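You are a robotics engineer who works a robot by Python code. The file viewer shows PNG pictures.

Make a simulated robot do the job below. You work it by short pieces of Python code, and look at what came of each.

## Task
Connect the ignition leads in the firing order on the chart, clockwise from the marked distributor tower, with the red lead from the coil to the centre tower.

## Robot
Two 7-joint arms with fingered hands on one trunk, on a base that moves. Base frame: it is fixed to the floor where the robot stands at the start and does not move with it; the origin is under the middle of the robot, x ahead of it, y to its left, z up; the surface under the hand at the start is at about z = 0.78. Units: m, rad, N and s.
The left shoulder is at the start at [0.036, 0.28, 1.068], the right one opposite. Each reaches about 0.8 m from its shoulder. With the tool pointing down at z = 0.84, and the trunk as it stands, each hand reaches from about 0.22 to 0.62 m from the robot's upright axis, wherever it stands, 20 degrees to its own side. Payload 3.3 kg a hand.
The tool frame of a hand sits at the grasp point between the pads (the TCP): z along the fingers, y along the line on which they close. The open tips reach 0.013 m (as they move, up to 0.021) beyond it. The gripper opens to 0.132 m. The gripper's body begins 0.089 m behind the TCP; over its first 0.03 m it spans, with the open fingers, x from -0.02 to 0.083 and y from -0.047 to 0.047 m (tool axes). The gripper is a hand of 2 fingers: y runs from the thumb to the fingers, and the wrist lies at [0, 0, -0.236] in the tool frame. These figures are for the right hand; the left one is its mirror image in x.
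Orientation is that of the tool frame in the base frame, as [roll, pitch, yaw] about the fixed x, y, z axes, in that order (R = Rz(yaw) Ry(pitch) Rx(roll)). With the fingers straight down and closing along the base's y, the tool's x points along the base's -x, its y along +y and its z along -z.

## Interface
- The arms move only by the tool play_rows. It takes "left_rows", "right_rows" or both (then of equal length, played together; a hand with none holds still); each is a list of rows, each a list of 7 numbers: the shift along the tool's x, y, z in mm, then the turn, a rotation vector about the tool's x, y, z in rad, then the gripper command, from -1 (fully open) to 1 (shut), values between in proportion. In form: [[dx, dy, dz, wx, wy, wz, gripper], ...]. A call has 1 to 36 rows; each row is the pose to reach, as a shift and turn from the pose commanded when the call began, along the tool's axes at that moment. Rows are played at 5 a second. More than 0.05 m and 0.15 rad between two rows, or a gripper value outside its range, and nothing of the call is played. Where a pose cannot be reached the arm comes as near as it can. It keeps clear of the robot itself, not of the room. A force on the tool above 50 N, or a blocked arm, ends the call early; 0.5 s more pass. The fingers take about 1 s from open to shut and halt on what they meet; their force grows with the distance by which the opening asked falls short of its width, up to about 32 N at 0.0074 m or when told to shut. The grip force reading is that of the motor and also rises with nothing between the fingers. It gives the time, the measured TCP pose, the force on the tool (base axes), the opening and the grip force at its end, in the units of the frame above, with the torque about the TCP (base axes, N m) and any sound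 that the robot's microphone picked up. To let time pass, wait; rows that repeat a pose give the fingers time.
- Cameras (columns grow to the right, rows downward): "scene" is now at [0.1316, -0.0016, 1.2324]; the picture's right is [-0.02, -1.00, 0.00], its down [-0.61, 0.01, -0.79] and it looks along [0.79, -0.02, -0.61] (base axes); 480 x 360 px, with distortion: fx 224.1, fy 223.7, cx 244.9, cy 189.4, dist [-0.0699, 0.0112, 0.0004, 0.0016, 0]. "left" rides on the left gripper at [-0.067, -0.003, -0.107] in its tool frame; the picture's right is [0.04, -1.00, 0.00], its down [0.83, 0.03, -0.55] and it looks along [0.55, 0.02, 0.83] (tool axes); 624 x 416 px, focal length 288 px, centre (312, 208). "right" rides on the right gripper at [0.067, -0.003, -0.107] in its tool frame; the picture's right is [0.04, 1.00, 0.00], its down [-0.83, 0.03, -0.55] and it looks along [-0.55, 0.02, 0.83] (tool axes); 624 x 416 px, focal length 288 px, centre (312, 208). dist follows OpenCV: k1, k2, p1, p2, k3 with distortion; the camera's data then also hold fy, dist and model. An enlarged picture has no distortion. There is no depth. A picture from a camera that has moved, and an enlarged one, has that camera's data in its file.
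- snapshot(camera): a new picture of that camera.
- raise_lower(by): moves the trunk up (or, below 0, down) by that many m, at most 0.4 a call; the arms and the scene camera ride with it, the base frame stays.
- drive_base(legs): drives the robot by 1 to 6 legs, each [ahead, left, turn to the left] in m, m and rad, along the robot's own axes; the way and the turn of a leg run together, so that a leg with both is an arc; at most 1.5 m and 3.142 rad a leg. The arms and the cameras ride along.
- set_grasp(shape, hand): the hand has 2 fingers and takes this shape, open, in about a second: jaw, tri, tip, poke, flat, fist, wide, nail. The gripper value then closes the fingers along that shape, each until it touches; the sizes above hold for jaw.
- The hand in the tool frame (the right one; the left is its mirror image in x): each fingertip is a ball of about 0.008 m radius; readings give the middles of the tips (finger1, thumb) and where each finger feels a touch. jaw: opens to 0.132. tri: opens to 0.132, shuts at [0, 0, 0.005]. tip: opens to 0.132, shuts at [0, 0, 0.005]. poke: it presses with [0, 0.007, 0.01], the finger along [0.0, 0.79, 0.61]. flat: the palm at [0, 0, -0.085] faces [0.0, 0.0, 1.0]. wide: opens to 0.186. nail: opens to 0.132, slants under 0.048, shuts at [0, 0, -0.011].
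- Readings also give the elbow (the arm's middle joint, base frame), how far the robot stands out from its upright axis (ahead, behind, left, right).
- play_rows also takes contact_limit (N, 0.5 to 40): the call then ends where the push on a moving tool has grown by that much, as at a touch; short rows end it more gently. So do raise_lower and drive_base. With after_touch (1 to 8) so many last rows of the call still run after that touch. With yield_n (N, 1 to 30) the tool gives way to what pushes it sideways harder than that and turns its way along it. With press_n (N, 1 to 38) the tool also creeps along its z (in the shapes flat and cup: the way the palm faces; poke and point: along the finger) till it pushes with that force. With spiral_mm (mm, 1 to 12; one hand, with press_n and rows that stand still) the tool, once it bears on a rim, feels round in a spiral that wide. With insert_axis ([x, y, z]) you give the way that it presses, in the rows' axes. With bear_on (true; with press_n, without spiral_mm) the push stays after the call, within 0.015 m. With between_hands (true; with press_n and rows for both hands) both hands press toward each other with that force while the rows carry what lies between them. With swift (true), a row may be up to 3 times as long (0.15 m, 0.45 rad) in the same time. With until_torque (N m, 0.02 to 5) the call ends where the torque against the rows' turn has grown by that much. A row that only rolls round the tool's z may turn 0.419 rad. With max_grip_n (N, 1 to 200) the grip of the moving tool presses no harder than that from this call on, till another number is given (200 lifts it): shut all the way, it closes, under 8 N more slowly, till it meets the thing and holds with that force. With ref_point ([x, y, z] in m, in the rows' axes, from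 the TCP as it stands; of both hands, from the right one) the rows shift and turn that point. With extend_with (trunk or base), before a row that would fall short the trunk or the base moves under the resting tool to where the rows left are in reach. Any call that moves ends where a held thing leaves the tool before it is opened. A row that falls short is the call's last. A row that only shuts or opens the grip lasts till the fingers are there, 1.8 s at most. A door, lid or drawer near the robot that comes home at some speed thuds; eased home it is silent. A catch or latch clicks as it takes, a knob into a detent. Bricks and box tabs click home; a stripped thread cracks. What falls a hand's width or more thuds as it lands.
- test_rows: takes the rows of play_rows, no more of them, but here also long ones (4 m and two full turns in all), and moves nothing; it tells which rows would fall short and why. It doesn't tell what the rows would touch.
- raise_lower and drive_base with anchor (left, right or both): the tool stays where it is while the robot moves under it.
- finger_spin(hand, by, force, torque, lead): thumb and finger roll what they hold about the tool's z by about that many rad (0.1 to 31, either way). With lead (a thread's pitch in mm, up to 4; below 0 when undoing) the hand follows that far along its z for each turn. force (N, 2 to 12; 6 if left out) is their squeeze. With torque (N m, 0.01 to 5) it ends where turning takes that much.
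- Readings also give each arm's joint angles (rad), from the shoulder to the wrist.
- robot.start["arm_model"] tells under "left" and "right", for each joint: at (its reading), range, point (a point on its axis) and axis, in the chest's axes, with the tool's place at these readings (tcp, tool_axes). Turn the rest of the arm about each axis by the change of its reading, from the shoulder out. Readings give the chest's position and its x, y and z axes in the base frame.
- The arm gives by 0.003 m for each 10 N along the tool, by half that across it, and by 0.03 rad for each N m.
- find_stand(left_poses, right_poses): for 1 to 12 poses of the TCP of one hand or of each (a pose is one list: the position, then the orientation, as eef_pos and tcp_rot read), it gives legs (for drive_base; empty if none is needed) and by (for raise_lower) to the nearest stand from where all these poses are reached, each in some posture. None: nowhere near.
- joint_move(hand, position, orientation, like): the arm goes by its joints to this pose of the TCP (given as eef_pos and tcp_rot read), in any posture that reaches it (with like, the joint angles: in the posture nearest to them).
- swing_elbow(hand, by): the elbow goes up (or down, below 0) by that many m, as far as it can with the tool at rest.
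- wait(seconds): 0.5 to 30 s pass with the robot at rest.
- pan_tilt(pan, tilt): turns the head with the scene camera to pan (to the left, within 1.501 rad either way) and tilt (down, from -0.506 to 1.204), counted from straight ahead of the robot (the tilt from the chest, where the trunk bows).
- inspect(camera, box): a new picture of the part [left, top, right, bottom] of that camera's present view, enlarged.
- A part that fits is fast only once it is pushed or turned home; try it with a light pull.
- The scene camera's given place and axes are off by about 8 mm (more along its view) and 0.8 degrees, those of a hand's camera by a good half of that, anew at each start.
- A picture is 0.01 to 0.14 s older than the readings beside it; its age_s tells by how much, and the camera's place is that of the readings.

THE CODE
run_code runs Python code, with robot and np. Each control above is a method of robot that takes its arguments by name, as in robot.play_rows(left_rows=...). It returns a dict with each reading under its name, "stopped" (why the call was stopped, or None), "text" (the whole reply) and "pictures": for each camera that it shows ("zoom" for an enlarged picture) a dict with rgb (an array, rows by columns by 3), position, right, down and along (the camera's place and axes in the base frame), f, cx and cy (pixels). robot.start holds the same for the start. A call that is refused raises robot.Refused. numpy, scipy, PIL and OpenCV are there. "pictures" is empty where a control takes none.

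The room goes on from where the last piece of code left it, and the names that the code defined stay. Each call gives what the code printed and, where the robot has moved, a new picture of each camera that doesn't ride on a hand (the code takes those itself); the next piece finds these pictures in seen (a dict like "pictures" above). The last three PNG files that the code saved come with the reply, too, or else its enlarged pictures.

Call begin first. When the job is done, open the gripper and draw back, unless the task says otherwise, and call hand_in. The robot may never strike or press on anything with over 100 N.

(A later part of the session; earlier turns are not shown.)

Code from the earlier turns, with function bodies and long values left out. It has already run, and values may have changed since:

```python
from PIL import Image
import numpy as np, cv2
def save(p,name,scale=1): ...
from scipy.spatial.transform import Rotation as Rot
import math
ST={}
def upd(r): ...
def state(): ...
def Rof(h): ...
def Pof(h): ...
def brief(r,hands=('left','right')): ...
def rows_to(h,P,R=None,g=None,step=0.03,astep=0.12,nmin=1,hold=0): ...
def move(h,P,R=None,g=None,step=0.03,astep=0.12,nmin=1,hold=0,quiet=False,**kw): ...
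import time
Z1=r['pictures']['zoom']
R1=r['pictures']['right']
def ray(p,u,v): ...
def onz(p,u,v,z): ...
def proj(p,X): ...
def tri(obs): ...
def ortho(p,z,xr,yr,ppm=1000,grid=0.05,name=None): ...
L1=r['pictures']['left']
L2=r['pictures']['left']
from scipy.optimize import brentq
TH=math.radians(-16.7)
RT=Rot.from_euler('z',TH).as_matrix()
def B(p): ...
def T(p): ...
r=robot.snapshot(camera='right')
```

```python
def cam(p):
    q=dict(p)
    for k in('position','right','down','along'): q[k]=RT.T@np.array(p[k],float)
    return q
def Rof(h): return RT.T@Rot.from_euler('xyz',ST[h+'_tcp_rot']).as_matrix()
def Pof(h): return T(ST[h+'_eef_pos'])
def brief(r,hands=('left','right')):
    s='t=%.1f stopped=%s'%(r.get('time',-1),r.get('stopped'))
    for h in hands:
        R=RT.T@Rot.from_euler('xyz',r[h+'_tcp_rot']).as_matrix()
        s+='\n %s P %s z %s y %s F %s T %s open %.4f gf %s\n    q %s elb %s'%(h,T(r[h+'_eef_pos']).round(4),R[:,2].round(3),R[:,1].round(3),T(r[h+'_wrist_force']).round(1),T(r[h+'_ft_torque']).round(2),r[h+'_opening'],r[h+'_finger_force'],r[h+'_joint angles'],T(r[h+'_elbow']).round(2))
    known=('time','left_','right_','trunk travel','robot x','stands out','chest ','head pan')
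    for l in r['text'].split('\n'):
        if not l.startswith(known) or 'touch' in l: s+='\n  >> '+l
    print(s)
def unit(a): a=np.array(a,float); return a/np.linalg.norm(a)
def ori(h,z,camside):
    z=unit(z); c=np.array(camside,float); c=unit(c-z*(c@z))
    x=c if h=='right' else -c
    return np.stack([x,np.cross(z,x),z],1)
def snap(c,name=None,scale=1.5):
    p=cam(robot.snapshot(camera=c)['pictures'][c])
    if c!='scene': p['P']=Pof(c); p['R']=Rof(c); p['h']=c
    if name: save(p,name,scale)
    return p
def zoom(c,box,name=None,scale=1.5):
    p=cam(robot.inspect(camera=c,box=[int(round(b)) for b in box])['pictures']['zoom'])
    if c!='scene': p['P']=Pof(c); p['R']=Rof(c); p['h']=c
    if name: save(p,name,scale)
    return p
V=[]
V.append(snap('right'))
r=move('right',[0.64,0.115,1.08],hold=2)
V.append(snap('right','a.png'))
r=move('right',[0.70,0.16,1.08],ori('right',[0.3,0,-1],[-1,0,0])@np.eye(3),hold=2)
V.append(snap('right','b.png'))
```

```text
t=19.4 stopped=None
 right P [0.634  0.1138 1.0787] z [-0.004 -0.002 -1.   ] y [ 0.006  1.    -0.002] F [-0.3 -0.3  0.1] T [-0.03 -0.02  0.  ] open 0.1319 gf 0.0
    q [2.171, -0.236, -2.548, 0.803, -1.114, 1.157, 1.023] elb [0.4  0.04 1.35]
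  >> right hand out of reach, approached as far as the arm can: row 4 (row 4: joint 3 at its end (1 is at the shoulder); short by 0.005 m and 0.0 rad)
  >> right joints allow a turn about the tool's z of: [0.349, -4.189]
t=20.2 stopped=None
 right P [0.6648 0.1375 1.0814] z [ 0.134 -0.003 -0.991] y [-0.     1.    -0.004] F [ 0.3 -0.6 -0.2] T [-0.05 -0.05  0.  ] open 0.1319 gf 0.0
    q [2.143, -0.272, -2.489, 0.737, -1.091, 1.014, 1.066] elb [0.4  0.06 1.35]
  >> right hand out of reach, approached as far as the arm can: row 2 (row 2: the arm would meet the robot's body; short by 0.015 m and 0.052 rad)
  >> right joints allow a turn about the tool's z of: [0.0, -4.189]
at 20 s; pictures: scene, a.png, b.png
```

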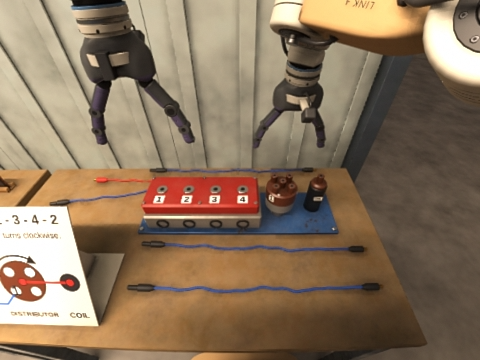

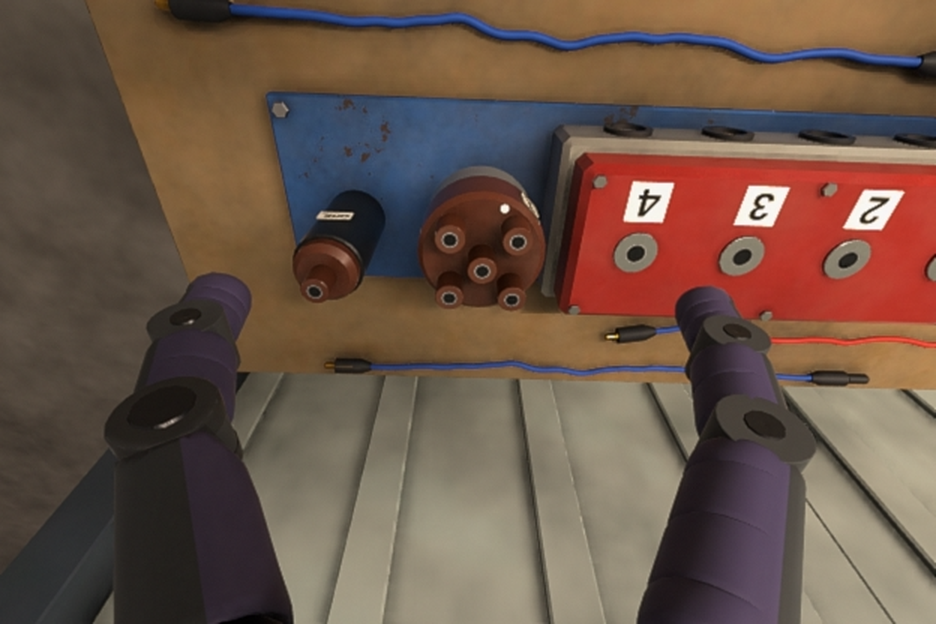

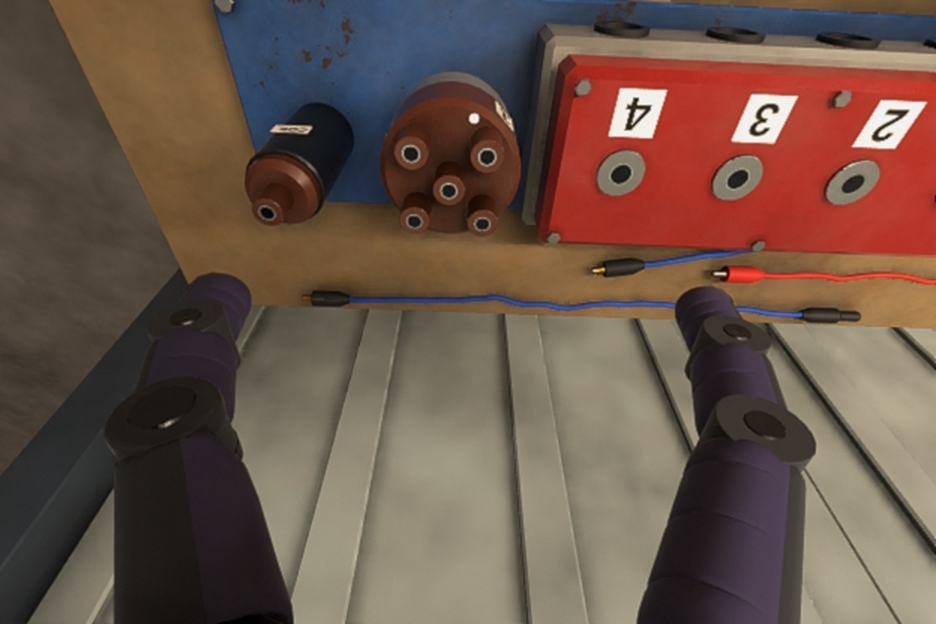

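```python
AM=robot.start['arm_model']
MOD={h:{k:np.array(v,float) for k,v in AM[h].items() if k!='slides'} for h in AM}
def rodr(a,t):
    K=np.array([[0,-a[2],a[1]],[a[2],0,-a[0]],[-a[1],a[0],0]]); return np.eye(3)+math.sin(t)*K+(1-math.cos(t))*K@K
for h in MOD:
    m=MOD[h]; m['axis']=m['axis']/np.linalg.norm(m['axis'],axis=1)[:,None]
    U,_,Vt=np.linalg.svd(m['tool_axes'].T); m['R0']=U@Vt
def fk(h,q):
    m=MOD[h]; R=np.eye(3); t=np.zeros(3); pts=[];ax=[]
    for i in range(7):
        pts.append(R@m['point'][i]+t); ax.append(R@m['axis'][i])
        Ri=rodr(m['axis'][i],q[i]-m['at'][i]); ti=m['point'][i]-Ri@m['point'][i]
        t=R@ti+t; R=R@Ri
    return R@m['tcp']+t,R@m['R0'],np.array(pts),np.array(ax)
def chest():
    return RT.T@np.array(ST['chest axes']).T, T(ST['chest position'])
state()
for h in MOD:
    p,R,pts,ax=fk(h,ST[h+'_joint angles']); C,c=chest()
    print(h,(C@p+c).round(4),Pof(h).round(4),np.abs(C@R-Rof(h)).max().round(4),(C@pts[3]+c).round(3),T(ST[h+'_elbow']).round(3))
    p,R,pts,ax=fk(h,np.zeros(7)); print(p.round(3)); print(R.round(2)); print(np.c_[pts,ax].round(3))
print(ST['chest position'],ST['chest axes'],ST['robot x, y, heading'])
```

```text
left [0.5535 0.4039 1.1677] [0.5544 0.4053 1.169 ] 0.0019 [0.326 0.503 1.46 ] [0.325 0.504 1.464]
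[ 0.019  0.28  -0.797]
[[ 0.  1.  0.]
 [ 1. -0.  0.]
 [ 0.  0. -1.]]
[[ 0.018  0.214 -0.001  0.    -1.    -0.   ]
 [ 0.018  0.28  -0.001  1.     0.     0.002]
 [ 0.018  0.28  -0.089 -0.002 -0.     1.   ]
 [ 0.047  0.28  -0.292  0.    -1.    -0.   ]
 [ 0.019  0.28  -0.49   1.     0.     0.002]
 [ 0.019  0.28  -0.561  0.    -1.    -0.   ]
 [ 0.019  0.28  -0.616 -0.002 -0.     1.   ]]
right [0.6627 0.137  1.0795] [0.6651 0.1374 1.0816] 0.0023 [0.405 0.056 1.345] [0.404 0.057 1.345]
[ 0.019 -0.28  -0.797]
[[-0.  1.  0.]
 [ 1.  0.  0.]
 [ 0.  0. -1.]]
[[ 0.018 -0.214 -0.001  0.    -1.    -0.   ]
 [ 0.018 -0.28  -0.001 -1.     0.    -0.002]
 [ 0.018 -0.28  -0.088  0.002  0.    -1.   ]
 [ 0.047 -0.28  -0.292 -0.    -1.    -0.   ]
 [ 0.019 -0.28  -0.49  -1.     0.    -0.002]
 [ 0.019 -0.28  -0.561 -0.    -1.    -0.   ]
 [ 0.019 -0.28  -0.616  0.002  0.    -1.   ]]
[0.206, 0.1924, 1.2203] [[0.9562, -0.292, -0.0214], [0.2921, 0.9564, -0.0002], [0.0206, -0.0061, 0.9998]] [0.1977, 0.1943, -0.293]
at 21 s; pictures: scene
```

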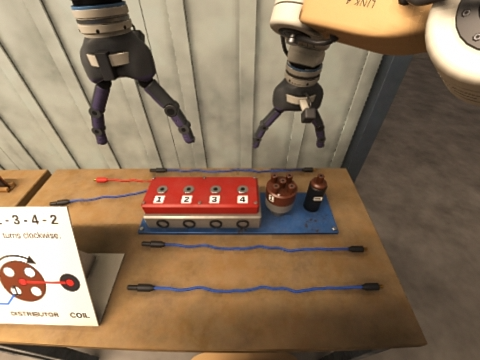

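```python
from scipy.optimize import least_squares
def ik1(h,p,R,q0,marg=0.06,it=80):
    m=MOD[h]; lo=m['range'][:,0]+marg; hi=m['range'][:,1]-marg; q=np.clip(np.array(q0,float),lo,hi)
    for _ in range(it):
        pp,RR,pts,ax=fk(h,q)
        e=np.r_[p-pp,0.25*Rot.from_matrix(R@RR.T).as_rotvec()]
        if np.linalg.norm(e)<2e-4: break
        J=np.r_[np.cross(ax,pp-pts).T,0.25*ax.T]
        free=np.ones(7,bool)
        for k in range(3):
            Jf=J*free; dq=Jf.T@np.linalg.solve(Jf@Jf.T+(1e-4+0.02*e@e)*np.eye(6),e)
            bad=((q<=lo+1e-9)&(dq<0))|((q>=hi-1e-9)&(dq>0))
            if not bad.any(): break
            free&=~bad
        s=np.abs(dq).max()
        if s>0.4: dq*=0.4/s
        q=np.clip(q+dq,lo,hi)
    return q,np.linalg.norm(e)
rng=np.random.default_rng(0)
def margin(h,q):
    m=MOD[h]['range']; return np.minimum(q-m[:,0],m[:,1]-q)
def iks(h,P,R,n=25,Cc=None):
    C,c=Cc if Cc is not None else chest()
    p=C.T@(np.array(P,float)-c); Rr=C.T@R; m=MOD[h]['range']; out=[]
    for i in range(n):
        q0=ST[h+'_joint angles'] if i==0 else rng.uniform(m[:,0],m[:,1])
        q,e=ik1(h,p,Rr,q0,it=50)
        if e<1e-3:
            pts=fk(h,q)[2]; out.append((q,(C@pts[3]+c),margin(h,q).min()))
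    out.sort(key=lambda s:-s[2])
    return out
feat={'coil':[(337,400),(316,290),(267,213)],'tNR':[(448,365),(449,239),(411,154)],'tNL':[(504,366),(518,241),(487,156)],'tC':[(475,386),(482,271),(449,190)],'tFR':[(448,404),(450,297),(414,220)],'tFL':[(500,405),(512,299),(482,223)],'c4':[(603,362),(636,253),(621,173)],'c3':[None,(742,256),(738,178)],'c2':[(780,367),(847,259),(852,183)]}
for k,v in feat.items():
    X,e=tri([(V[i],a[0]/1.5,a[1]/1.5) for i,a in enumerate(v) if a]); print(k,X.round(4),e)
for k,(u,v) in {'l4pin':(303,297),'l4nose':(860,317),'l3pin':(592,271),'redpin':(713,274)}.items(): print(k,onz(V[2],u/1.5,v/1.5,0.788).round(3))
S=snap('scene')
_=ortho(S,0.788,(0.28,1.05),(-0.2,1.05),name='o1.png')
_=ortho(V[2],0.788,(0.6,1.05),(-0.2,0.8),name='o2.png')
```

```text
coil [0.7203 0.0135 0.9318] [0.3, 1.3, 1.4]
tNR [0.68   0.1049 0.9302] [0.6, 1.4, 0.9]
tNL [0.6796 0.1489 0.93  ] [0.6, 1.0, 0.6]
tC [0.7018 0.1271 0.93  ] [0.6, 1.0, 0.5]
tFR [0.7227 0.1054 0.9305] [0.4, 0.7, 0.7]
tFL [0.724  0.1491 0.9287] [0.7, 1.0, 0.6]
c4 [0.7007 0.2413 0.896 ] [0.2, 0.8, 0.7]
c3 [0.7188 0.3497 0.8541] [0.5, 0.5]
c2 [0.7004 0.3998 0.8962] [0.3, 1.4, 1.1]
l4pin [ 0.911 -0.046  0.788]
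l4nose [0.911 0.619 0.788]
l3pin [0.859 0.282 0.788]
redpin [0.857 0.417 0.788]
at 21 s; pictures: o1.png, o2.png
```

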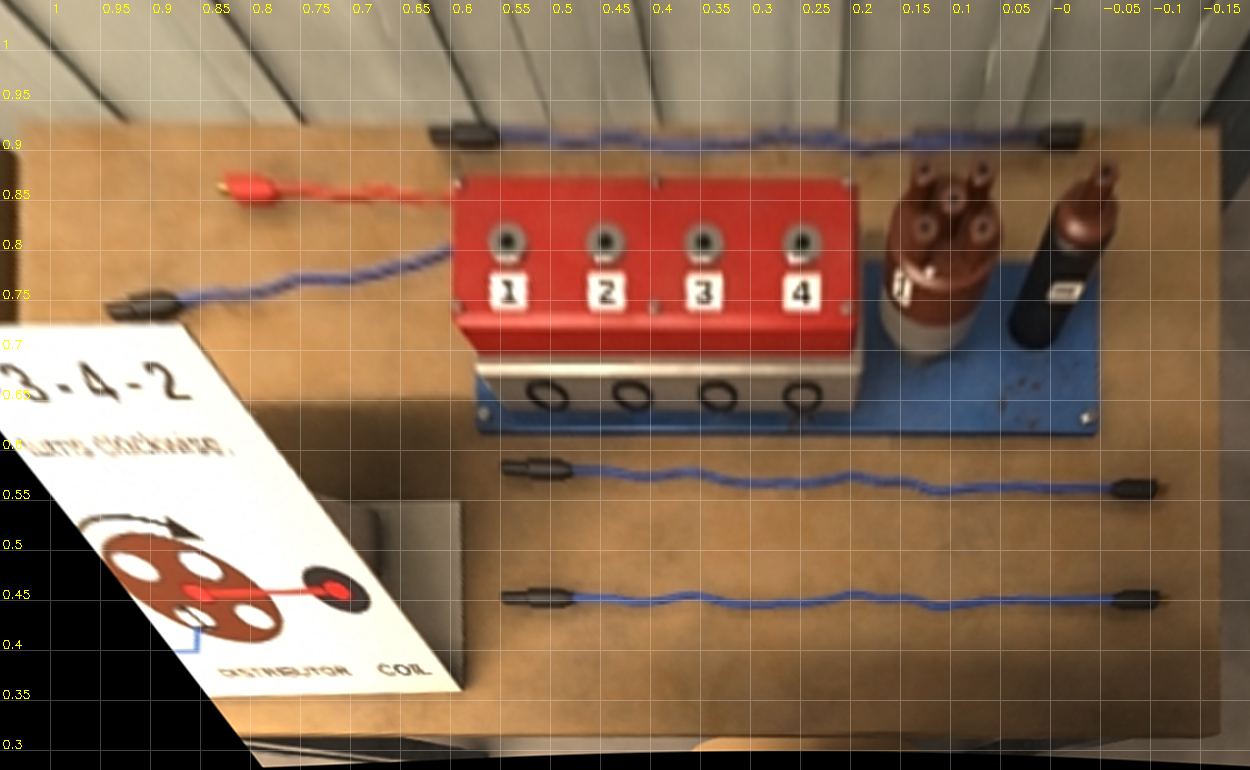

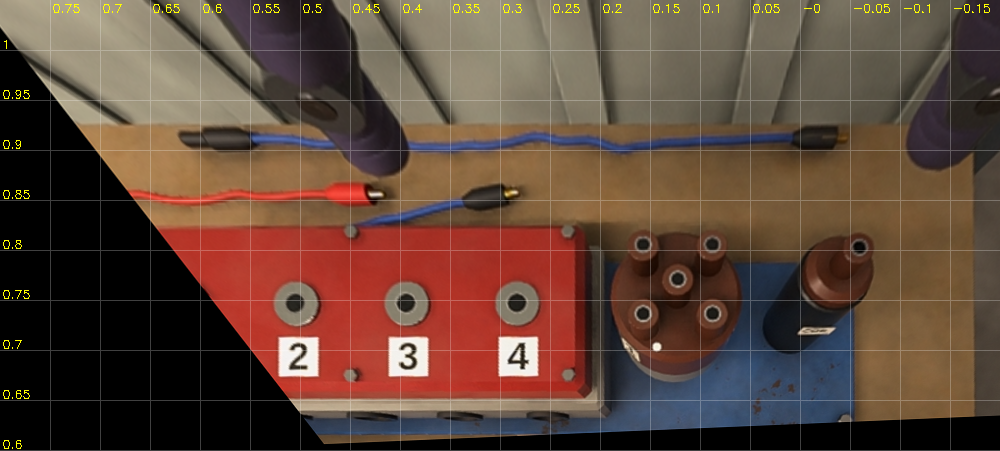

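```python
def wallimg(p,u,vr=(-0.2,1.0),zr=(0.8,0.95),ppm=1000):
    vs=np.arange(vr[1],vr[0],-1/ppm); zs=np.arange(zr[1],zr[0],-1/ppm)
    Z,Vv=np.meshgrid(zs,vs,indexing='ij')
    uv=proj(p,np.stack([np.full_like(Z,u),Vv,Z],-1)).astype(np.float32)
    return cv2.remap(np.ascontiguousarray(p['rgb']).astype(np.uint8),uv[...,0]-0.5,uv[...,1]-0.5,cv2.INTER_LINEAR)
ims=[]
for u in (0.96,1.02):
    for p in (cam(R1),V[2],S,cam(Z1)): ims.append(wallimg(p,u,zr=(0.8,0.9)))
    ims.append(np.zeros((10,1200,3),np.uint8))
Image.fromarray(np.vstack(ims)).save('w.png')
for h,P,z,c in [('right',[0.6,0.127,1.02],[1,0,-1],[0,0,-1]),('right',[0.56,-0.085,0.9],[0,-1,-1],[0,0,1]),('left',[0.58,0.5,0.9],[0,1,-1],[0,0,1]),('right',[0.58,0.5,0.9],[0,1,-1],[0,0,1]),('left',[0.6,0.45,1.02],[1,0,-1],[0,0,-1])]:
    s=iks(h,P,ori(h,z,c)); print(h,P,z,len(s))
    for q,e,m in s[:5]: print('   ',q.round(2),e.round(2),round(m,2))
```

```text
right [0.6, 0.127, 1.02] [1, 0, -1] 4
    [ 2.18  0.03 -2.11  2.08 -1.17 -0.43  2.02] [ 0.41 -0.02  1.37] 0.29
    [ 2.09  0.08 -2.    2.07 -1.3  -0.47  1.99] [ 0.42 -0.03  1.35] 0.17
    [ 2.48 -0.25 -2.48  2.12 -0.67 -0.34  2.15] [0.35 0.05 1.42] 0.08
    [ 2.03  0.1  -1.93  2.06 -1.39 -0.49  1.97] [ 0.43 -0.04  1.33] 0.08
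right [0.56, -0.085, 0.9] [0, -1, -1] 0
left [0.58, 0.5, 0.9] [0, 1, -1] 0
right [0.58, 0.5, 0.9] [0, 1, -1] 0
left [0.6, 0.45, 1.02] [1, 0, -1] 8
    [ 0.46  0.12 -0.35  2.29 -0.05 -1.93 -1.16] [0.31 0.55 0.97] 0.08
    [ 0.56  0.31 -0.59  2.29  0.31 -1.93 -1.21] [0.33 0.6  0.99] 0.07
    [ 0.59  0.35 -0.65  2.29  0.38 -1.93 -1.22] [0.33 0.61 1.  ] 0.07
    [ 1.99  0.48 -1.91  2.26 -1.4  -0.59  1.8 ] [0.42 0.63 1.32] 0.07
    [ 0.77  0.5  -0.95  2.28  0.75 -1.95 -1.27] [0.36 0.64 1.04] 0.06
at 21 s; pictures: w.png
```

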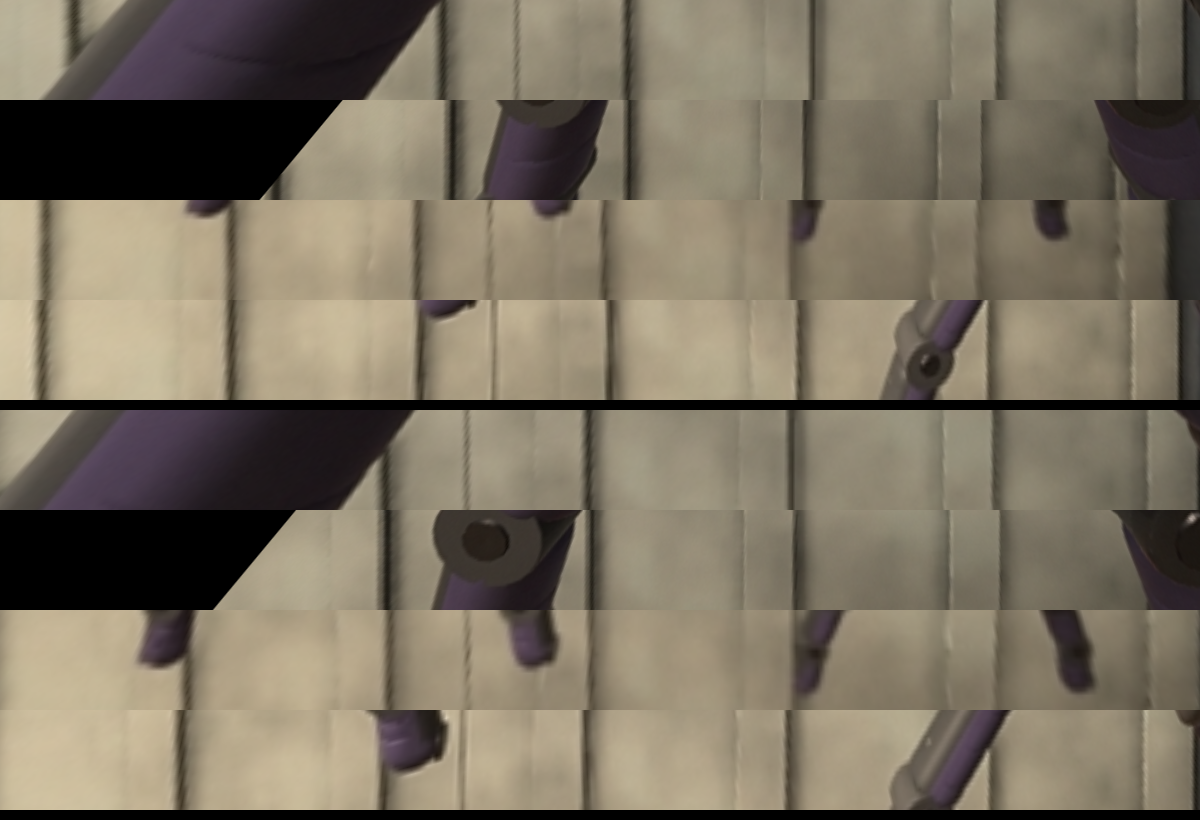

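```python
def Rx_(a):
    a=np.asarray(a,float);c,s=np.cos(a),np.sin(a);o=np.ones_like(a);z=0*o
    return np.stack([np.stack([o,z,z],-1),np.stack([z,c,-s],-1),np.stack([z,s,c],-1)],-2)
def Ry_(a):
    a=np.asarray(a,float);c,s=np.cos(a),np.sin(a);o=np.ones_like(a);z=0*o
    return np.stack([np.stack([c,z,s],-1),np.stack([z,o,z],-1),np.stack([-s,z,c],-1)],-2)
def Rz_(a):
    a=np.asarray(a,float);c,s=np.cos(a),np.sin(a);o=np.ones_like(a);z=0*o
    return np.stack([np.stack([c,-s,z],-1),np.stack([s,c,z],-1),np.stack([z,z,o],-1)],-2)
R00=np.array([[0,1,0],[1,0,0],[0,0,-1.]])
_q4=np.linspace(0.25,2.52,300); _dx=0.028-0.029*np.cos(_q4)+0.291*np.sin(_q4); _dz=0.198+0.029*np.sin(_q4)+0.291*np.cos(_q4); _dd=np.hypot(_dx,_dz)
G7=np.linspace(-3.0,3.0,76); G6=np.linspace(-2.0,2.0,41)
_PRE={h:(Rz_(-s*G7)[:,None]@Ry_(G6)[None]) for h,s in(('left',1),('right',-1))}
def ika(h,p,R):
    s=1 if h=='left' else -1
    S_=np.array([0.018,s*0.28,-0.001]); W6=p-0.2365*R[:,2]
    if np.linalg.norm(W6-S_)>0.565: return np.zeros((0,7)),np.zeros((0,4,3))
    A=R@R00.T; w=A.T@(S_-W6)
    d=np.einsum('abji,j->abi',_PRE[h],w)-np.array([0,0,0.071])
    n=np.linalg.norm(d,axis=-1); res=d[...,0]-np.interp(n,_dd[::-1],_dx[::-1])
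    i,j=np.nonzero(res[:,:-1]*res[:,1:]<0)
    if len(i)==0: return np.zeros((0,7)),np.zeros((0,4,3))
    q7=G7[i]; q6=G6[j]+(G6[1]-G6[0])*res[i,j]/(res[i,j]-res[i,j+1])
    F5=A@Rz_(-s*q7)@Ry_(q6); d=np.einsum('nji,j->ni',F5,S_-W6)-np.array([0,0,0.071]); n=np.linalg.norm(d,axis=1)
    ok=(n<_dd[0])&(n>_dd[-1])
    q4=np.interp(n,_dd[::-1],_q4[::-1]); dz=np.interp(q4,_q4,_dz); sg=np.sign(dz)
    a5=np.arctan2(sg*d[:,1],sg*d[:,2]); q5=s*a5
    F4=F5@Rx_(-a5); F3=F4@Ry_(q4)
    b=np.arcsin(np.clip(-F3[:,1,2],-1,1)); a=np.arctan2(F3[:,0,2],F3[:,2,2]); c=np.arctan2(F3[:,1,0],F3[:,1,1])
    wrap=lambda x:(x+np.pi)%(2*np.pi)-np.pi
    Q=np.r_[np.c_[-a,s*b,s*c,q4,q5,q6,q7],np.c_[wrap(-a-np.pi),wrap(s*(np.pi-b)),wrap(s*(c+np.pi)),q4,q5,q6,q7]]
    W5=W6+0.071*F5[:,:,2]; E=S_+F3@np.array([0.029,0,-0.291])
    PT=np.stack([np.broadcast_to(S_,E.shape),E,W5,np.broadcast_to(W6,E.shape)],1); PT=np.r_[PT,PT]
    m=MOD[h]['range']; ok=np.r_[ok,ok]&(Q>m[:,0]).all(1)&(Q<m[:,1]).all(1)
    return Q[ok],PT[ok]
BOX={'table':([0.31,-0.173,0.70],[0.925,1.04,0.78]),'engine':([0.635,0.19,0.78],[0.765,0.53,0.90]),'dist':([0.655,0.08,0.78],[0.747,0.172,0.93]),'coil':([0.695,-0.012,0.78],[0.745,0.04,0.932]),'chart':([0.35,0.585,0.78],[0.47,0.92,1.0]),'chart2':([0.35,0.585,0.78],[0.55,0.92,0.86]),'wall':([1.0,-0.3,0],[1.2,3,3])}
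def sdbox(X,lo,hi):
    lo=np.array(lo);hi=np.array(hi); q=np.abs(X-(lo+hi)/2)-(hi-lo)/2
    return np.linalg.norm(np.maximum(q,0),axis=-1)+np.minimum(q.max(-1),0)
def chest_at(u,v,hd,z):
    bow=np.interp(z,[0.95,1.07,1.22,1.3],[0.13,0.0785,0.0217,0.0]); dx=np.interp(z,[0.95,1.07,1.22,1.3],[0.025,0.0135,0.005,0.002])
    C=Rz_(hd)@Ry_(bow); return C,np.array([u,v,z])+Rz_(hd)@np.array([dx,0,0])
def seg(a,b,ts): return a[:,None]+(b-a)[:,None]*np.array(ts)[None,:,None]
def sols(h,P,R,Cc=None):
    C,c=Cc if Cc is not None else chest()
    p=C.T@(np.array(P,float)-c); Rr=C.T@R
    Q,PT=ika(h,p,Rr)
    if len(Q)==0: return None
    tip=np.broadcast_to(p-0.12*Rr[:,2],PT[:,0].shape)
    X=np.concatenate([seg(PT[:,0],PT[:,1],[.5,.75,1]),seg(PT[:,1],PT[:,2],[.25,.5,.75,1]),PT[:,3:4],seg(PT[:,3],tip,[.5,1])],1)
    rad=np.array([.06,.06,.06,.055,.055,.055,.055,.05,.045,.04])
    Xw=X@C.T+c
    clr=np.min([(sdbox(Xw,*b)-rad).min(1) for b in BOX.values()],0)
    selfc=np.minimum((sdbox(X,[-0.11,-0.19,-0.2],[0.11,0.19,0.06])-rad).min(1),(sdbox(X,[-0.1,-0.1,0],[0.12,0.1,0.26])-rad).min(1))
    m=MOD[h]['range']; mg=np.minimum(Q-m[:,0],m[:,1]-Q); mg[:,3]=np.minimum(mg[:,3],(Q[:,3]-0.35)); mg=mg.min(1)
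    sc=np.minimum(np.minimum(mg,clr*10),selfc*10+0.1)
    o=np.argsort(-sc)
    return dict(q=Q[o],sc=sc[o],mg=mg[o],clr=clr[o],selfc=selfc[o],elb=(PT[o,1]@C.T+c))
def score(h,P,R,Cc=None):
    s=sols(h,P,R,Cc); return -1 if s is None else s['sc'][0]
def show(s,n=4):
    if s is None: print('   none'); return
    shown=[]
    for i in range(len(s['q'])):
        if all(np.abs(s['q'][i]-x).max()>0.7 for x in shown):
            shown.append(s['q'][i]); print('   ',s['q'][i].round(2),'elb',s['elb'][i].round(2),'mg %.2f clr %.3f self %.3f'%(s['mg'][i],s['clr'][i],s['selfc'][i]))
            if len(shown)>=n: break
t0=time.time()
for h,P,z,c in [('right',[0.6,0.127,1.02],[1,0,-1],[0,0,-1]),('left',[0.6,0.45,1.02],[1,0,-1],[0,0,-1])]:
    R=ori(h,z,c); s=sols(h,P,R); show(s)
    p,RR,_,_=fk(h,s['q'][0]); C,c_=chest(); print((C@p+c_).round(3),np.abs(C@RR-R).max())
print(time.time()-t0)
import os; print(os.cpu_count())
```

```text
[ 2.24 -0.01 -2.18  2.09 -1.09 -0.41  2.04] elb [ 0.4  -0.01  1.38] mg 0.38 clr 0.184 self 0.024
    [ 0.72  0.15 -0.83  2.13  0.11 -1.96 -0.84] elb [ 0.36 -0.06  1.01] mg 0.05 clr 0.169 self 0.042
    [ 0.51 -0.21 -0.33  2.11 -0.75 -1.99 -0.6 ] elb [0.31 0.03 0.98] mg 0.02 clr 0.141 self -0.012
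[0.6   0.127 1.021] 0.0016439542263075868
    [ 1.99  0.48 -1.9   2.26 -1.4  -0.59  1.8 ] elb [0.42 0.63 1.31] mg 0.06 clr 0.137 self 0.089
    [ 1.11  0.6  -1.42  2.27  1.22 -1.98 -1.32] elb [0.39 0.66 1.1 ] mg 0.03 clr 0.043 self 0.102
    [ 0.42 -0.23  0.01  2.29 -0.62 -1.95 -1.08] elb [0.3  0.46 0.97] mg 0.06 clr 0.071 self -0.018
[0.6   0.45  1.021] 0.0015761275796150054
0.017092466354370117
2
at 21 s; pictures: none, as the robot has not moved
```

```python
def pickR(h,tipdir,beta):
    t=unit(tipdir); b=math.radians(beta); return ori(h,t*math.sin(b)+np.array([0,0,-math.cos(b)]),t*math.cos(b)+np.array([0,0,math.sin(b)]))
def insR(h,az,beta):
    a=math.radians(90-beta); f=np.array([math.cos(math.radians(az)),math.sin(math.radians(az)),0])
    return ori(h,f*math.sin(a)+np.array([0,0,-math.cos(a)]),[0,0,-1])
def umax(hd):
    return 0.31-0.035-0.095*(abs(math.cos(hd))+abs(math.sin(hd)))
def search(tasks,hds=range(-105,106,15),vs=np.arange(0.0,1.0,0.06),zs=(1.07,1.15,1.25),us=(0,),top=4):
    out=[]
    for hd in hds:
        H=math.radians(hd)
        for du in us:
          u=umax(H)-du
          for v in vs:
            for z in zs:
                Cc=chest_at(u,v,H,z); sc=9
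                for t in tasks:
                    sc=min(sc,score(*t,Cc))
                    if sc<0: break
                if sc>0: out.append((round(float(sc),2),hd,round(u,3),round(float(v),2),z))
    out.sort(reverse=True); return out[:top],len(out)
PL={'Dpin':([0.911,-0.015,0.79],[0,-1,0]),'Dnose':([0.912,0.58,0.79],[0,1,0]),'Cpin':([0.854,0.312,0.79],[0.15,-1,0]),'Cnose':([0.745,0.90,0.79],[-0.1,1,0]),'Rr':([0.857,0.447,0.79],[0,-1,0]),'Rl':([0.86,0.80,0.79],[0,1,0]),'Bpin':([0.56,-0.085,0.79],[0,-1,0]),'Bnose':([0.582,0.505,0.79],[0,1,0])}
t0=time.time()
for k,(P,t) in PL.items():
    for h in('left','right'):
        print(k,h,search([(h,P,pickR(h,t,45))],top=3))
print(time.time()-t0)
```

```text
Dpin left ([(0.39, -60, 0.145, 0.12, 1.07), (0.39, -60, 0.145, 0.06, 1.07), (0.39, -60, 0.145, 0.0, 1.07)], 60)
Dpin right ([(0.39, 105, 0.159, 0.24, 1.07), (0.39, 105, 0.159, 0.18, 1.15), (0.39, 105, 0.159, 0.18, 1.07)], 60)
Dnose left ([(0.38, -60, 0.145, 0.42, 1.07), (0.38, -60, 0.145, 0.36, 1.07), (0.38, -60, 0.145, 0.3, 1.07)], 67)
Dnose right ([(0.38, 105, 0.159, 0.3, 1.15), (0.38, 105, 0.159, 0.24, 1.15), (0.38, 105, 0.159, 0.24, 1.07)], 72)
Cpin left ([(0.27, -30, 0.145, 0.3, 1.07), (0.27, -30, 0.145, 0.24, 1.07), (0.27, -30, 0.145, 0.18, 1.07)], 154)
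Cpin right ([(0.27, 105, 0.159, 0.72, 1.07), (0.27, 105, 0.159, 0.66, 1.15), (0.27, 105, 0.159, 0.66, 1.07)], 159)
Cnose left ([(0.55, -30, 0.145, 0.42, 1.15), (0.55, -30, 0.145, 0.36, 1.15), (0.55, -45, 0.141, 0.6, 1.25)], 199)
Cnose right ([(0.55, 105, 0.159, 0.48, 1.25), (0.55, 105, 0.159, 0.42, 1.25), (0.55, 90, 0.18, 0.6, 1.25)], 157)
Rr left ([(0.52, -60, 0.145, 0.6, 1.15), (0.52, -60, 0.145, 0.54, 1.15), (0.52, -60, 0.145, 0.48, 1.15)], 128)
Rr right ([(0.52, 105, 0.159, 0.78, 1.07), (0.52, 105, 0.159, 0.72, 1.15), (0.52, 105, 0.159, 0.72, 1.07)], 129)
Rl left ([(0.55, -60, 0.145, 0.6, 1.15), (0.55, -60, 0.145, 0.54, 1.15), (0.55, -60, 0.145, 0.48, 1.15)], 125)
Rl right ([(0.55, 105, 0.159, 0.36, 1.15), (0.55, 105, 0.159, 0.36, 1.07), (0.55, 105, 0.159, 0.3, 1.07)], 124)
Bpin left ([(0.49, -15, 0.159, 0.06, 1.25), (0.49, -15, 0.159, 0.0, 1.25), (0.49, -30, 0.145, 0.18, 1.25)], 147)
Bpin right ([(0.49, 90, 0.18, 0.36, 1.07), (0.49, 75, 0.159, 0.54, 1.15), (0.49, 75, 0.159, 0.54, 1.07)], 217)
Bnose left ([(0.1, 15, 0.159, 0.12, 1.15), (0.1, 15, 0.159, 0.06, 1.25), (0.1, 15, 0.159, 0.06, 1.15)], 186)
Bnose right ([(0.1, 105, 0.159, 0.42, 1.25), (0.1, 105, 0.159, 0.36, 1.25), (0.1, 105, 0.159, 0.3, 1.25)], 278)
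6.8215837478637695
at 21 s; pictures: none, as the robot has not moved
```

```python
def zat(c,X,half,name=None,scale=1.5,p=None):
    p=p or snap(c); u,v=proj(p,X); H,W=p['rgb'].shape[:2]; hw=half; hh=half*H/W
    u=np.clip(u,hw,W-hw); v=np.clip(v,hh,H-hh)
    return zoom(c,[u-hw,v-hh,u+hw,v+hh],name,scale)
z1=zat('right',[0.70,0.16,0.92],100,'a.png')
z2=zat('scene',[0.45,0.51,0.79],40); z3=zat('scene',[0.45,-0.08,0.79],40)
a=ortho(z2,0.789,(0.42,0.48),(0.45,0.57),ppm=8000,grid=0.01); b=ortho(z3,0.789,(0.42,0.48),(-0.14,-0.02),ppm=8000,grid=0.01)
Image.fromarray(np.vstack([a,b])).save('b.png')
r=move('left',Pof('left'),g=0.7,hold=5)
z4=zat('scene',Pof('left')+[0,0,0.06],70,'c.png',2); print(r['text'])
```

```text
t=24.0 stopped=None
 left P [0.5544 0.4053 1.169 ] z [-0.002 -0.003 -1.   ] y [ 0.004  1.    -0.003] F [ 0.  -0.7 -0.1] T [0.   0.   0.05] open 0.0200 gf 0.1
    q [2.639, -0.01, -2.525, 1.415, -0.799, 1.169, -1.773] elb [0.32 0.5  1.46]
  >> left joints allow a turn about the tool's z of: [1.222, -5.236]
time: 24.0
left_eef_pos: [0.6475, 0.2289, 1.169]
left_tcp_rot: [-3.139, -0.002, 2.846]
left_wrist_force: [-0.2, -0.7, -0.1]
left_mean force: [-0.04, -0.01, 0.13]
left_ft_torque: [0.0, 0.0, 0.05]
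left_opening: 0.02
left_finger_force: 0.1
left_shape: jaw
left_fingertips: [[0.0001, 0.0177, 0.0051], [-0.0005, -0.0193, 0.0044]]
left_joint angles: [2.639, -0.01, -2.525, 1.415, -0.799, 1.169, -1.773]
left_elbow: [0.4561, 0.3895, 1.464]
right_eef_pos: [0.6765, -0.0596, 1.0816]
right_tcp_rot: [-3.139, 0.136, 2.85]
right_wrist_force: [0.2, -0.7, 0.1]
right_mean force: [0.13, 0.03, -0.08]
right_ft_torque: [0.05, -0.02, 0.0]
right_opening: 0.1319
right_finger_force: 0.2
right_shape: jaw
right_fingertips: [[0.0003, 0.0739, 0.0046], [-0.0002, -0.0749, 0.0056]]
right_joint angles: [2.145, -0.271, -2.484, 0.74, -1.093, 1.009, 1.066]
right_elbow: [0.4031, -0.0612, 1.3448]
left joints allow a turn about the tool's z of: [1.222, -5.236]
trunk travel left (down, up): [-0.5, 0.261]
robot x, y, heading: [0.1977, 0.1943, -0.293]
stands out: [0.553, 0.306, 0.342, 0.344]
chest position: [0.206, 0.1924, 1.2203]
chest axes: [[0.9562, -0.292, -0.0214], [0.2921, 0.9564, -0.0002], [0.0206, -0.0061, 0.9998]]
head pan, tilt: [-0.002, 0.801]
at 24 s; pictures: scene, a.png, b.png, c.png
```

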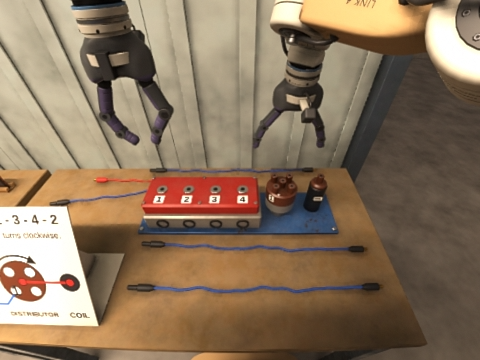

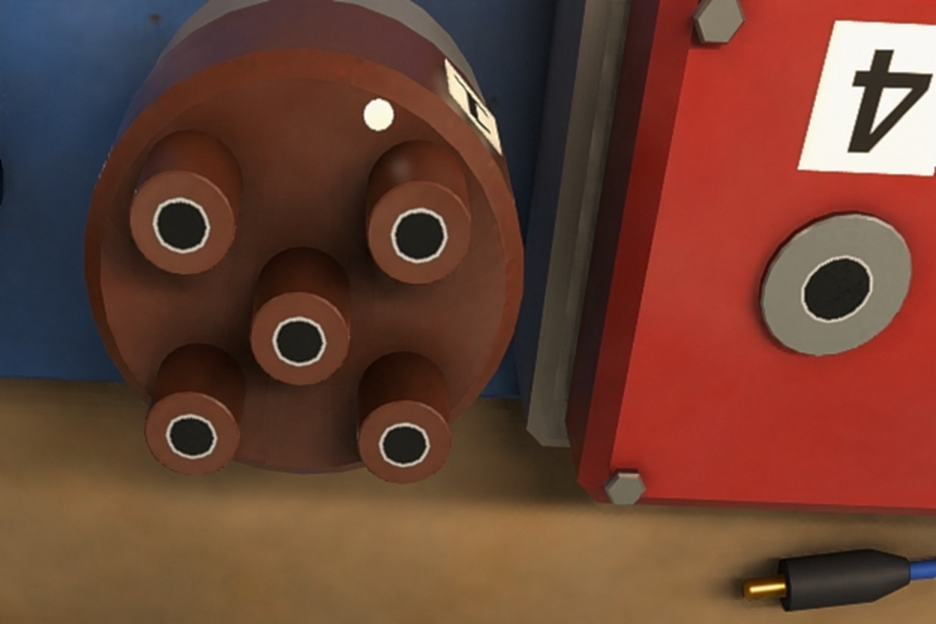

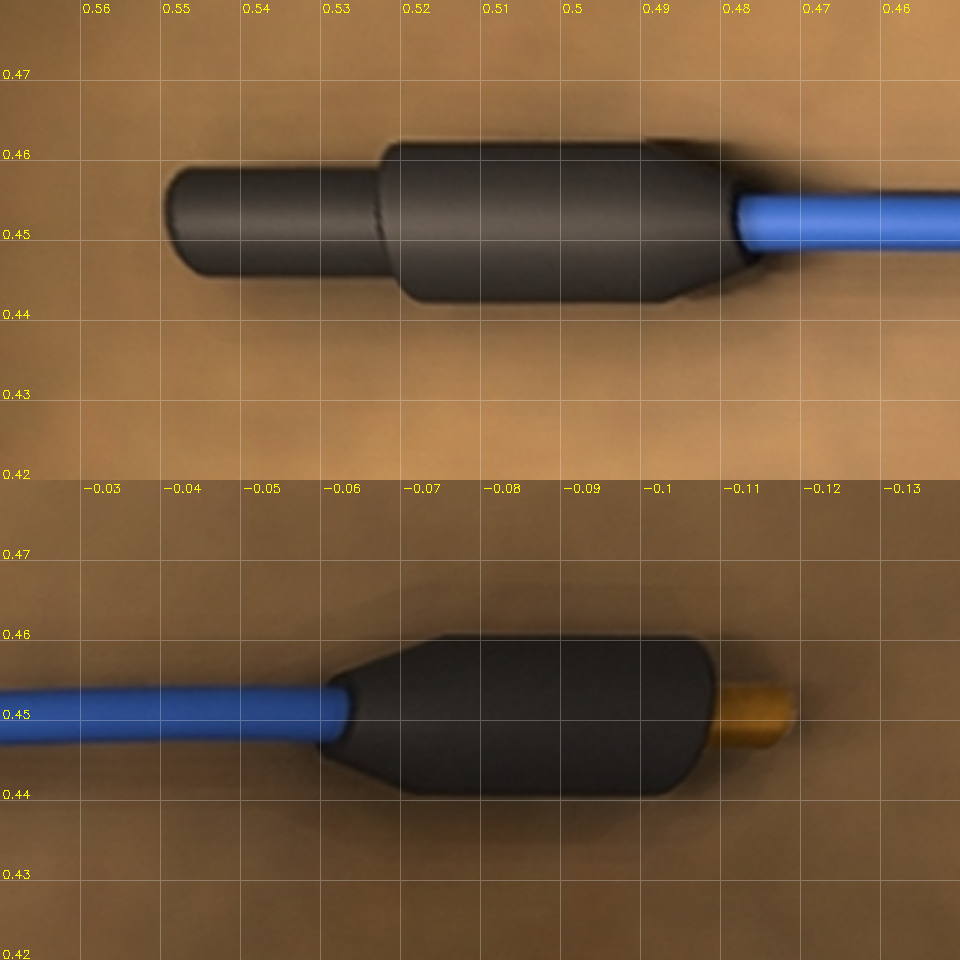

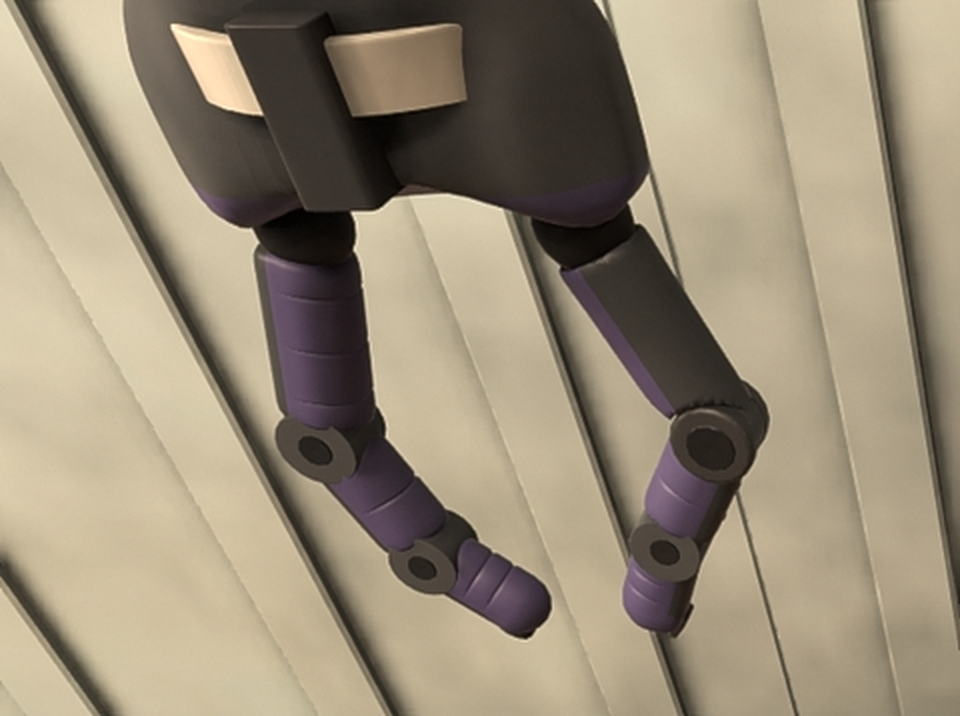

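```python
def qnow(h): return np.array(ST[h+'_joint angles'],float)
def armpts(h,q,Cc=None):
    C,c=Cc if Cc is not None else chest()
    p,R,pts,_=fk(h,q); s=1 if h=='right' else -1
    L=lambda a,b,ts:[a+(b-a)*t for t in ts]
    X=L(pts[1],pts[3],[.5,.75,1])+L(pts[3],pts[4],[.25,.5,.75,1])+[pts[5],p-0.18*R[:,2],p-0.125*R[:,2],p-0.107*R[:,2]+s*0.065*R[:,0],p-0.045*R[:,2]+0.035*R[:,1],p-0.045*R[:,2]-0.035*R[:,1],p]
    rad=np.array([.06,.06,.06,.055,.055,.055,.055,.05,.045,.042,.022,.015,.015,.01])
    return np.array(X),np.array(X)@C.T+c,rad,C@p+c,C@R
def jpath(h,q0,q1,n=25,Cc=None):
    o='left' if h=='right' else 'right'; _,Xo,rado,_,_=armpts(o,qnow(o),Cc)
    clr=9;sf=9;oth=9;Ps=[]
    for t in np.linspace(0,1,n):
        X,Xw,rad,P,R=armpts(h,q0+(q1-q0)*t,Cc); Ps.append(P)
        clr=min(clr,min((sdbox(Xw,*b)-rad).min() for b in BOX.values()))
        sf=min(sf,(sdbox(X,[-0.11,-0.19,-0.2],[0.11,0.19,0.06])-rad).min(),(sdbox(X,[-0.1,-0.1,0],[0.12,0.1,0.26])-rad).min())
        oth=min(oth,(np.linalg.norm(Xw[:,None]-Xo[None],axis=-1)-rad[:,None]-rado[None]).min())
    Ps=np.array(Ps); d=Ps[-1]-Ps[0]; tt=np.clip((Ps-Ps[0])@d/max(d@d,1e-9),0,1)
    dev=np.linalg.norm(Ps-Ps[0]-tt[:,None]*d,axis=1).max(); sink=min(Ps[0,2],Ps[-1,2])-Ps[:,2].min()
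    return dict(clr=round(clr,3),sf=round(sf,3),oth=round(oth,3),dev=round(dev,3),sink=round(sink,3))
def toB(P,R): return [float(x) for x in B(P)],[float(x) for x in Rot.from_matrix(RT@R).as_euler('xyz')]
def choose(h,P,R,minsc=0.15,q0=None,Cc=None,w=0.25):
    s=sols(h,P,R,Cc)
    if s is None: return None
    q0=qnow(h) if q0 is None else q0
    d=np.linalg.norm((s['q']-q0)*[1,1,1,1,1,1,0.4],axis=1)
    cost=w*d-np.minimum(s['sc'],0.4)+5*np.maximum(0,minsc-s['sc'])
    i=np.argmin(cost); return s['q'][i],s['sc'][i]
def jmove(h,P,R,q=None,go=True,minclr=0.02,quiet=False):
    if q is None:
        c=choose(h,P,R)
        if c is None: print('no ik'); return None
        q=c[0]
    pc=jpath(h,qnow(h),q)
    if not quiet or not go: print('jmove',h,np.round(P,3),q.round(2),pc)
    if not go: return q
    if pc['clr']<minclr or pc['oth']<0.01: print('NOT SAFE',pc); return None
    p,o=toB(P,R)
    try: r=upd(robot.joint_move(hand=h,position=p,orientation=o,like=[float(x) for x in q]))
    except robot.Refused as e: print('refused',e); return None
    if not quiet or r['stopped']: brief(r,(h,))
    return r
def viewpose(h,target,dist,camdir,roll_ref):
    # tool pose whose camera looks at target along camdir; roll_ref: side on which the camera sits
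    a=unit(camdir); c=np.array(roll_ref,float); c=unit(c-a*(c@a))
    z=0.83*a+0.55*c; cs=-0.55*a+0.83*c
    R=ori(h,z,cs); s=1 if h=='right' else -1
    return np.array(target)-a*dist-R@np.array([s*0.067,-0.003,-0.107]),R
for h,tg in(('right',[0.70,0.14,0.92]),('left',[0.70,0.38,0.90])):
    for cd in ([0.5,0,-1],[1,0,-0.7],[0.6,0.6,-1],[0.6,-0.6,-1]):
        for rr in ([-1,0,-0.5],[0,1,0],[0,-1,0],[1,0,1]):
            P,R=viewpose(h,tg,0.24,cd,rr); c=choose(h,P,R)
            print(h,cd,rr,P.round(2),None if c is None else (c[0].round(1),round(c[1],2)))
```

```text
right [0.5, 0, -1] [-1, 0, -0.5] [0.65 0.14 1.02] None
right [0.5, 0, -1] [0, 1, 0] [0.65 0.14 1.02] (array([ 1.8,  0.6, -1.8,  1.7, -0.7,  0.1,  2.6]), np.float64(0.4))
right [0.5, 0, -1] [0, -1, 0] [0.65 0.14 1.02] None
right [0.5, 0, -1] [1, 0, 1] [0.65 0.14 1.02] (array([ 2.1, -0.1, -2.3,  2. , -1.2, -0.7, -1. ]), np.float64(0.18))
right [1, 0, -0.7] [-1, 0, -0.5] [0.6  0.14 0.98] (array([ 2.2,  0. , -2.2,  1.7, -0.9,  0.1,  1.6]), np.float64(0.37))
right [1, 0, -0.7] [0, 1, 0] [0.61 0.14 0.99] (array([ 1.6,  0.8, -2. ,  2.2, -0.1, -0.7,  2. ]), np.float64(0.36))
right [1, 0, -0.7] [0, -1, 0] [0.61 0.14 0.98] None
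right [1, 0, -0.7] [1, 0, 1] [0.61 0.14 0.99] (array([ 0.2,  0.1, -1.1,  1.9,  1.1, -0.3,  1.3]), np.float64(0.2))
right [0.6, 0.6, -1] [-1, 0, -0.5] [0.64 0.09 1.01] (array([ 1.9,  0.1, -2.2,  0.8, -1.1,  1. ,  0.6]), np.float64(0.34))
right [0.6, 0.6, -1] [0, 1, 0] [0.65 0.09 1.01] (array([ 1.6,  0.8, -2. ,  1.5, -0.1,  0.6,  2.3]), np.float64(0.61))
right [0.6, 0.6, -1] [0, -1, 0] [0.65 0.09 1.  ] (array([ 2.2,  0.1, -2.2,  1.7, -1. , -0. ,  0. ]), np.float64(0.32))
right [0.6, 0.6, -1] [1, 0, 1] [0.65 0.09 1.01] (array([ 0.3,  0. ,  0.2,  2.1, -1.1, -0.9,  2.6]), np.float64(0.4))
right [0.6, -0.6, -1] [-1, 0, -0.5] [0.65 0.19 1.  ] None
right [0.6, -0.6, -1] [0, 1, 0] [0.65 0.19 1.01] (array([ 1.8,  0.1, -1.7,  1.5, -1.3, -0.3,  2.9]), np.float64(0.08))
right [0.6, -0.6, -1] [0, -1, 0] [0.64 0.19 1.01] None
right [0.6, -0.6, -1] [1, 0, 1] [0.65 0.19 1.01] (array([ 1.2, -0.1, -1.7,  1.4,  0.1, -2. ,  2.9]), np.float64(0.01))
left [0.5, 0, -1] [-1, 0, -0.5] [0.65 0.38 1.  ] None
left [0.5, 0, -1] [0, 1, 0] [0.65 0.38 1.  ] None
left [0.5, 0, -1] [0, -1, 0] [0.65 0.38 1.  ] (array([ 1.9,  0.7, -2.1,  1.7, -0.5,  0.1,  2.6]), np.float64(0.4))
left [0.5, 0, -1] [1, 0, 1] [0.65 0.38 1.  ] (array([ 2.1, -0.1, -2.4,  2. , -1.2, -0.8, -1. ]), np.float64(0.21))
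left [1, 0, -0.7] [-1, 0, -0.5] [0.6  0.38 0.96] (array([ 2. ,  0.2, -2.1,  1.8, -1. , -0. ,  1.6]), np.float64(0.43))
left [1, 0, -0.7] [0, 1, 0] [0.61 0.38 0.96] None
left [1, 0, -0.7] [0, -1, 0] [0.61 0.38 0.97] (array([ 1.5,  0.9, -2. ,  2.1,  0. , -0.6,  1.9]), np.float64(0.37))
left [1, 0, -0.7] [1, 0, 1] [0.61 0.38 0.97] (array([ 0.1,  0.1, -0.9,  1.9,  1. , -0.3,  1.4]), np.float64(0.28))
left [0.6, 0.6, -1] [-1, 0, -0.5] [0.65 0.33 0.98] None
left [0.6, 0.6, -1] [0, 1, 0] [0.64 0.33 0.99] None
left [0.6, 0.6, -1] [0, -1, 0] [0.65 0.33 0.99] (array([ 1.8,  0.2, -1.7,  1.6, -1.2, -0.3,  2.9]), np.float64(0.08))
left [0.6, 0.6, -1] [1, 0, 1] [0.65 0.33 0.99] (array([ 1.2, -0. , -1.7,  1.5,  0.2, -2. ,  2.9]), np.float64(0.01))
left [0.6, -0.6, -1] [-1, 0, -0.5] [0.64 0.43 0.99] (array([ 1.9,  0.2, -2.2,  0.8, -1.1,  1. ,  0.5]), np.float64(0.36))
left [0.6, -0.6, -1] [0, 1, 0] [0.65 0.43 0.98] (array([ 2.1,  0.2, -2.2,  1.8, -1.1, -0.2, -0. ]), np.float64(0.38))
left [0.6, -0.6, -1] [0, -1, 0] [0.65 0.43 0.99] (array([ 1.6,  0.9, -2.1,  1.4, -0. ,  0.7,  2.3]), np.float64(0.49))
left [0.6, -0.6, -1] [1, 0, 1] [0.65 0.43 0.99] (array([ 1.7,  0.9, -2.4,  2.1,  0.5, -0.6, -2.9]), np.float64(0.08))
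at 24 s; pictures: none, as the robot has not moved
```

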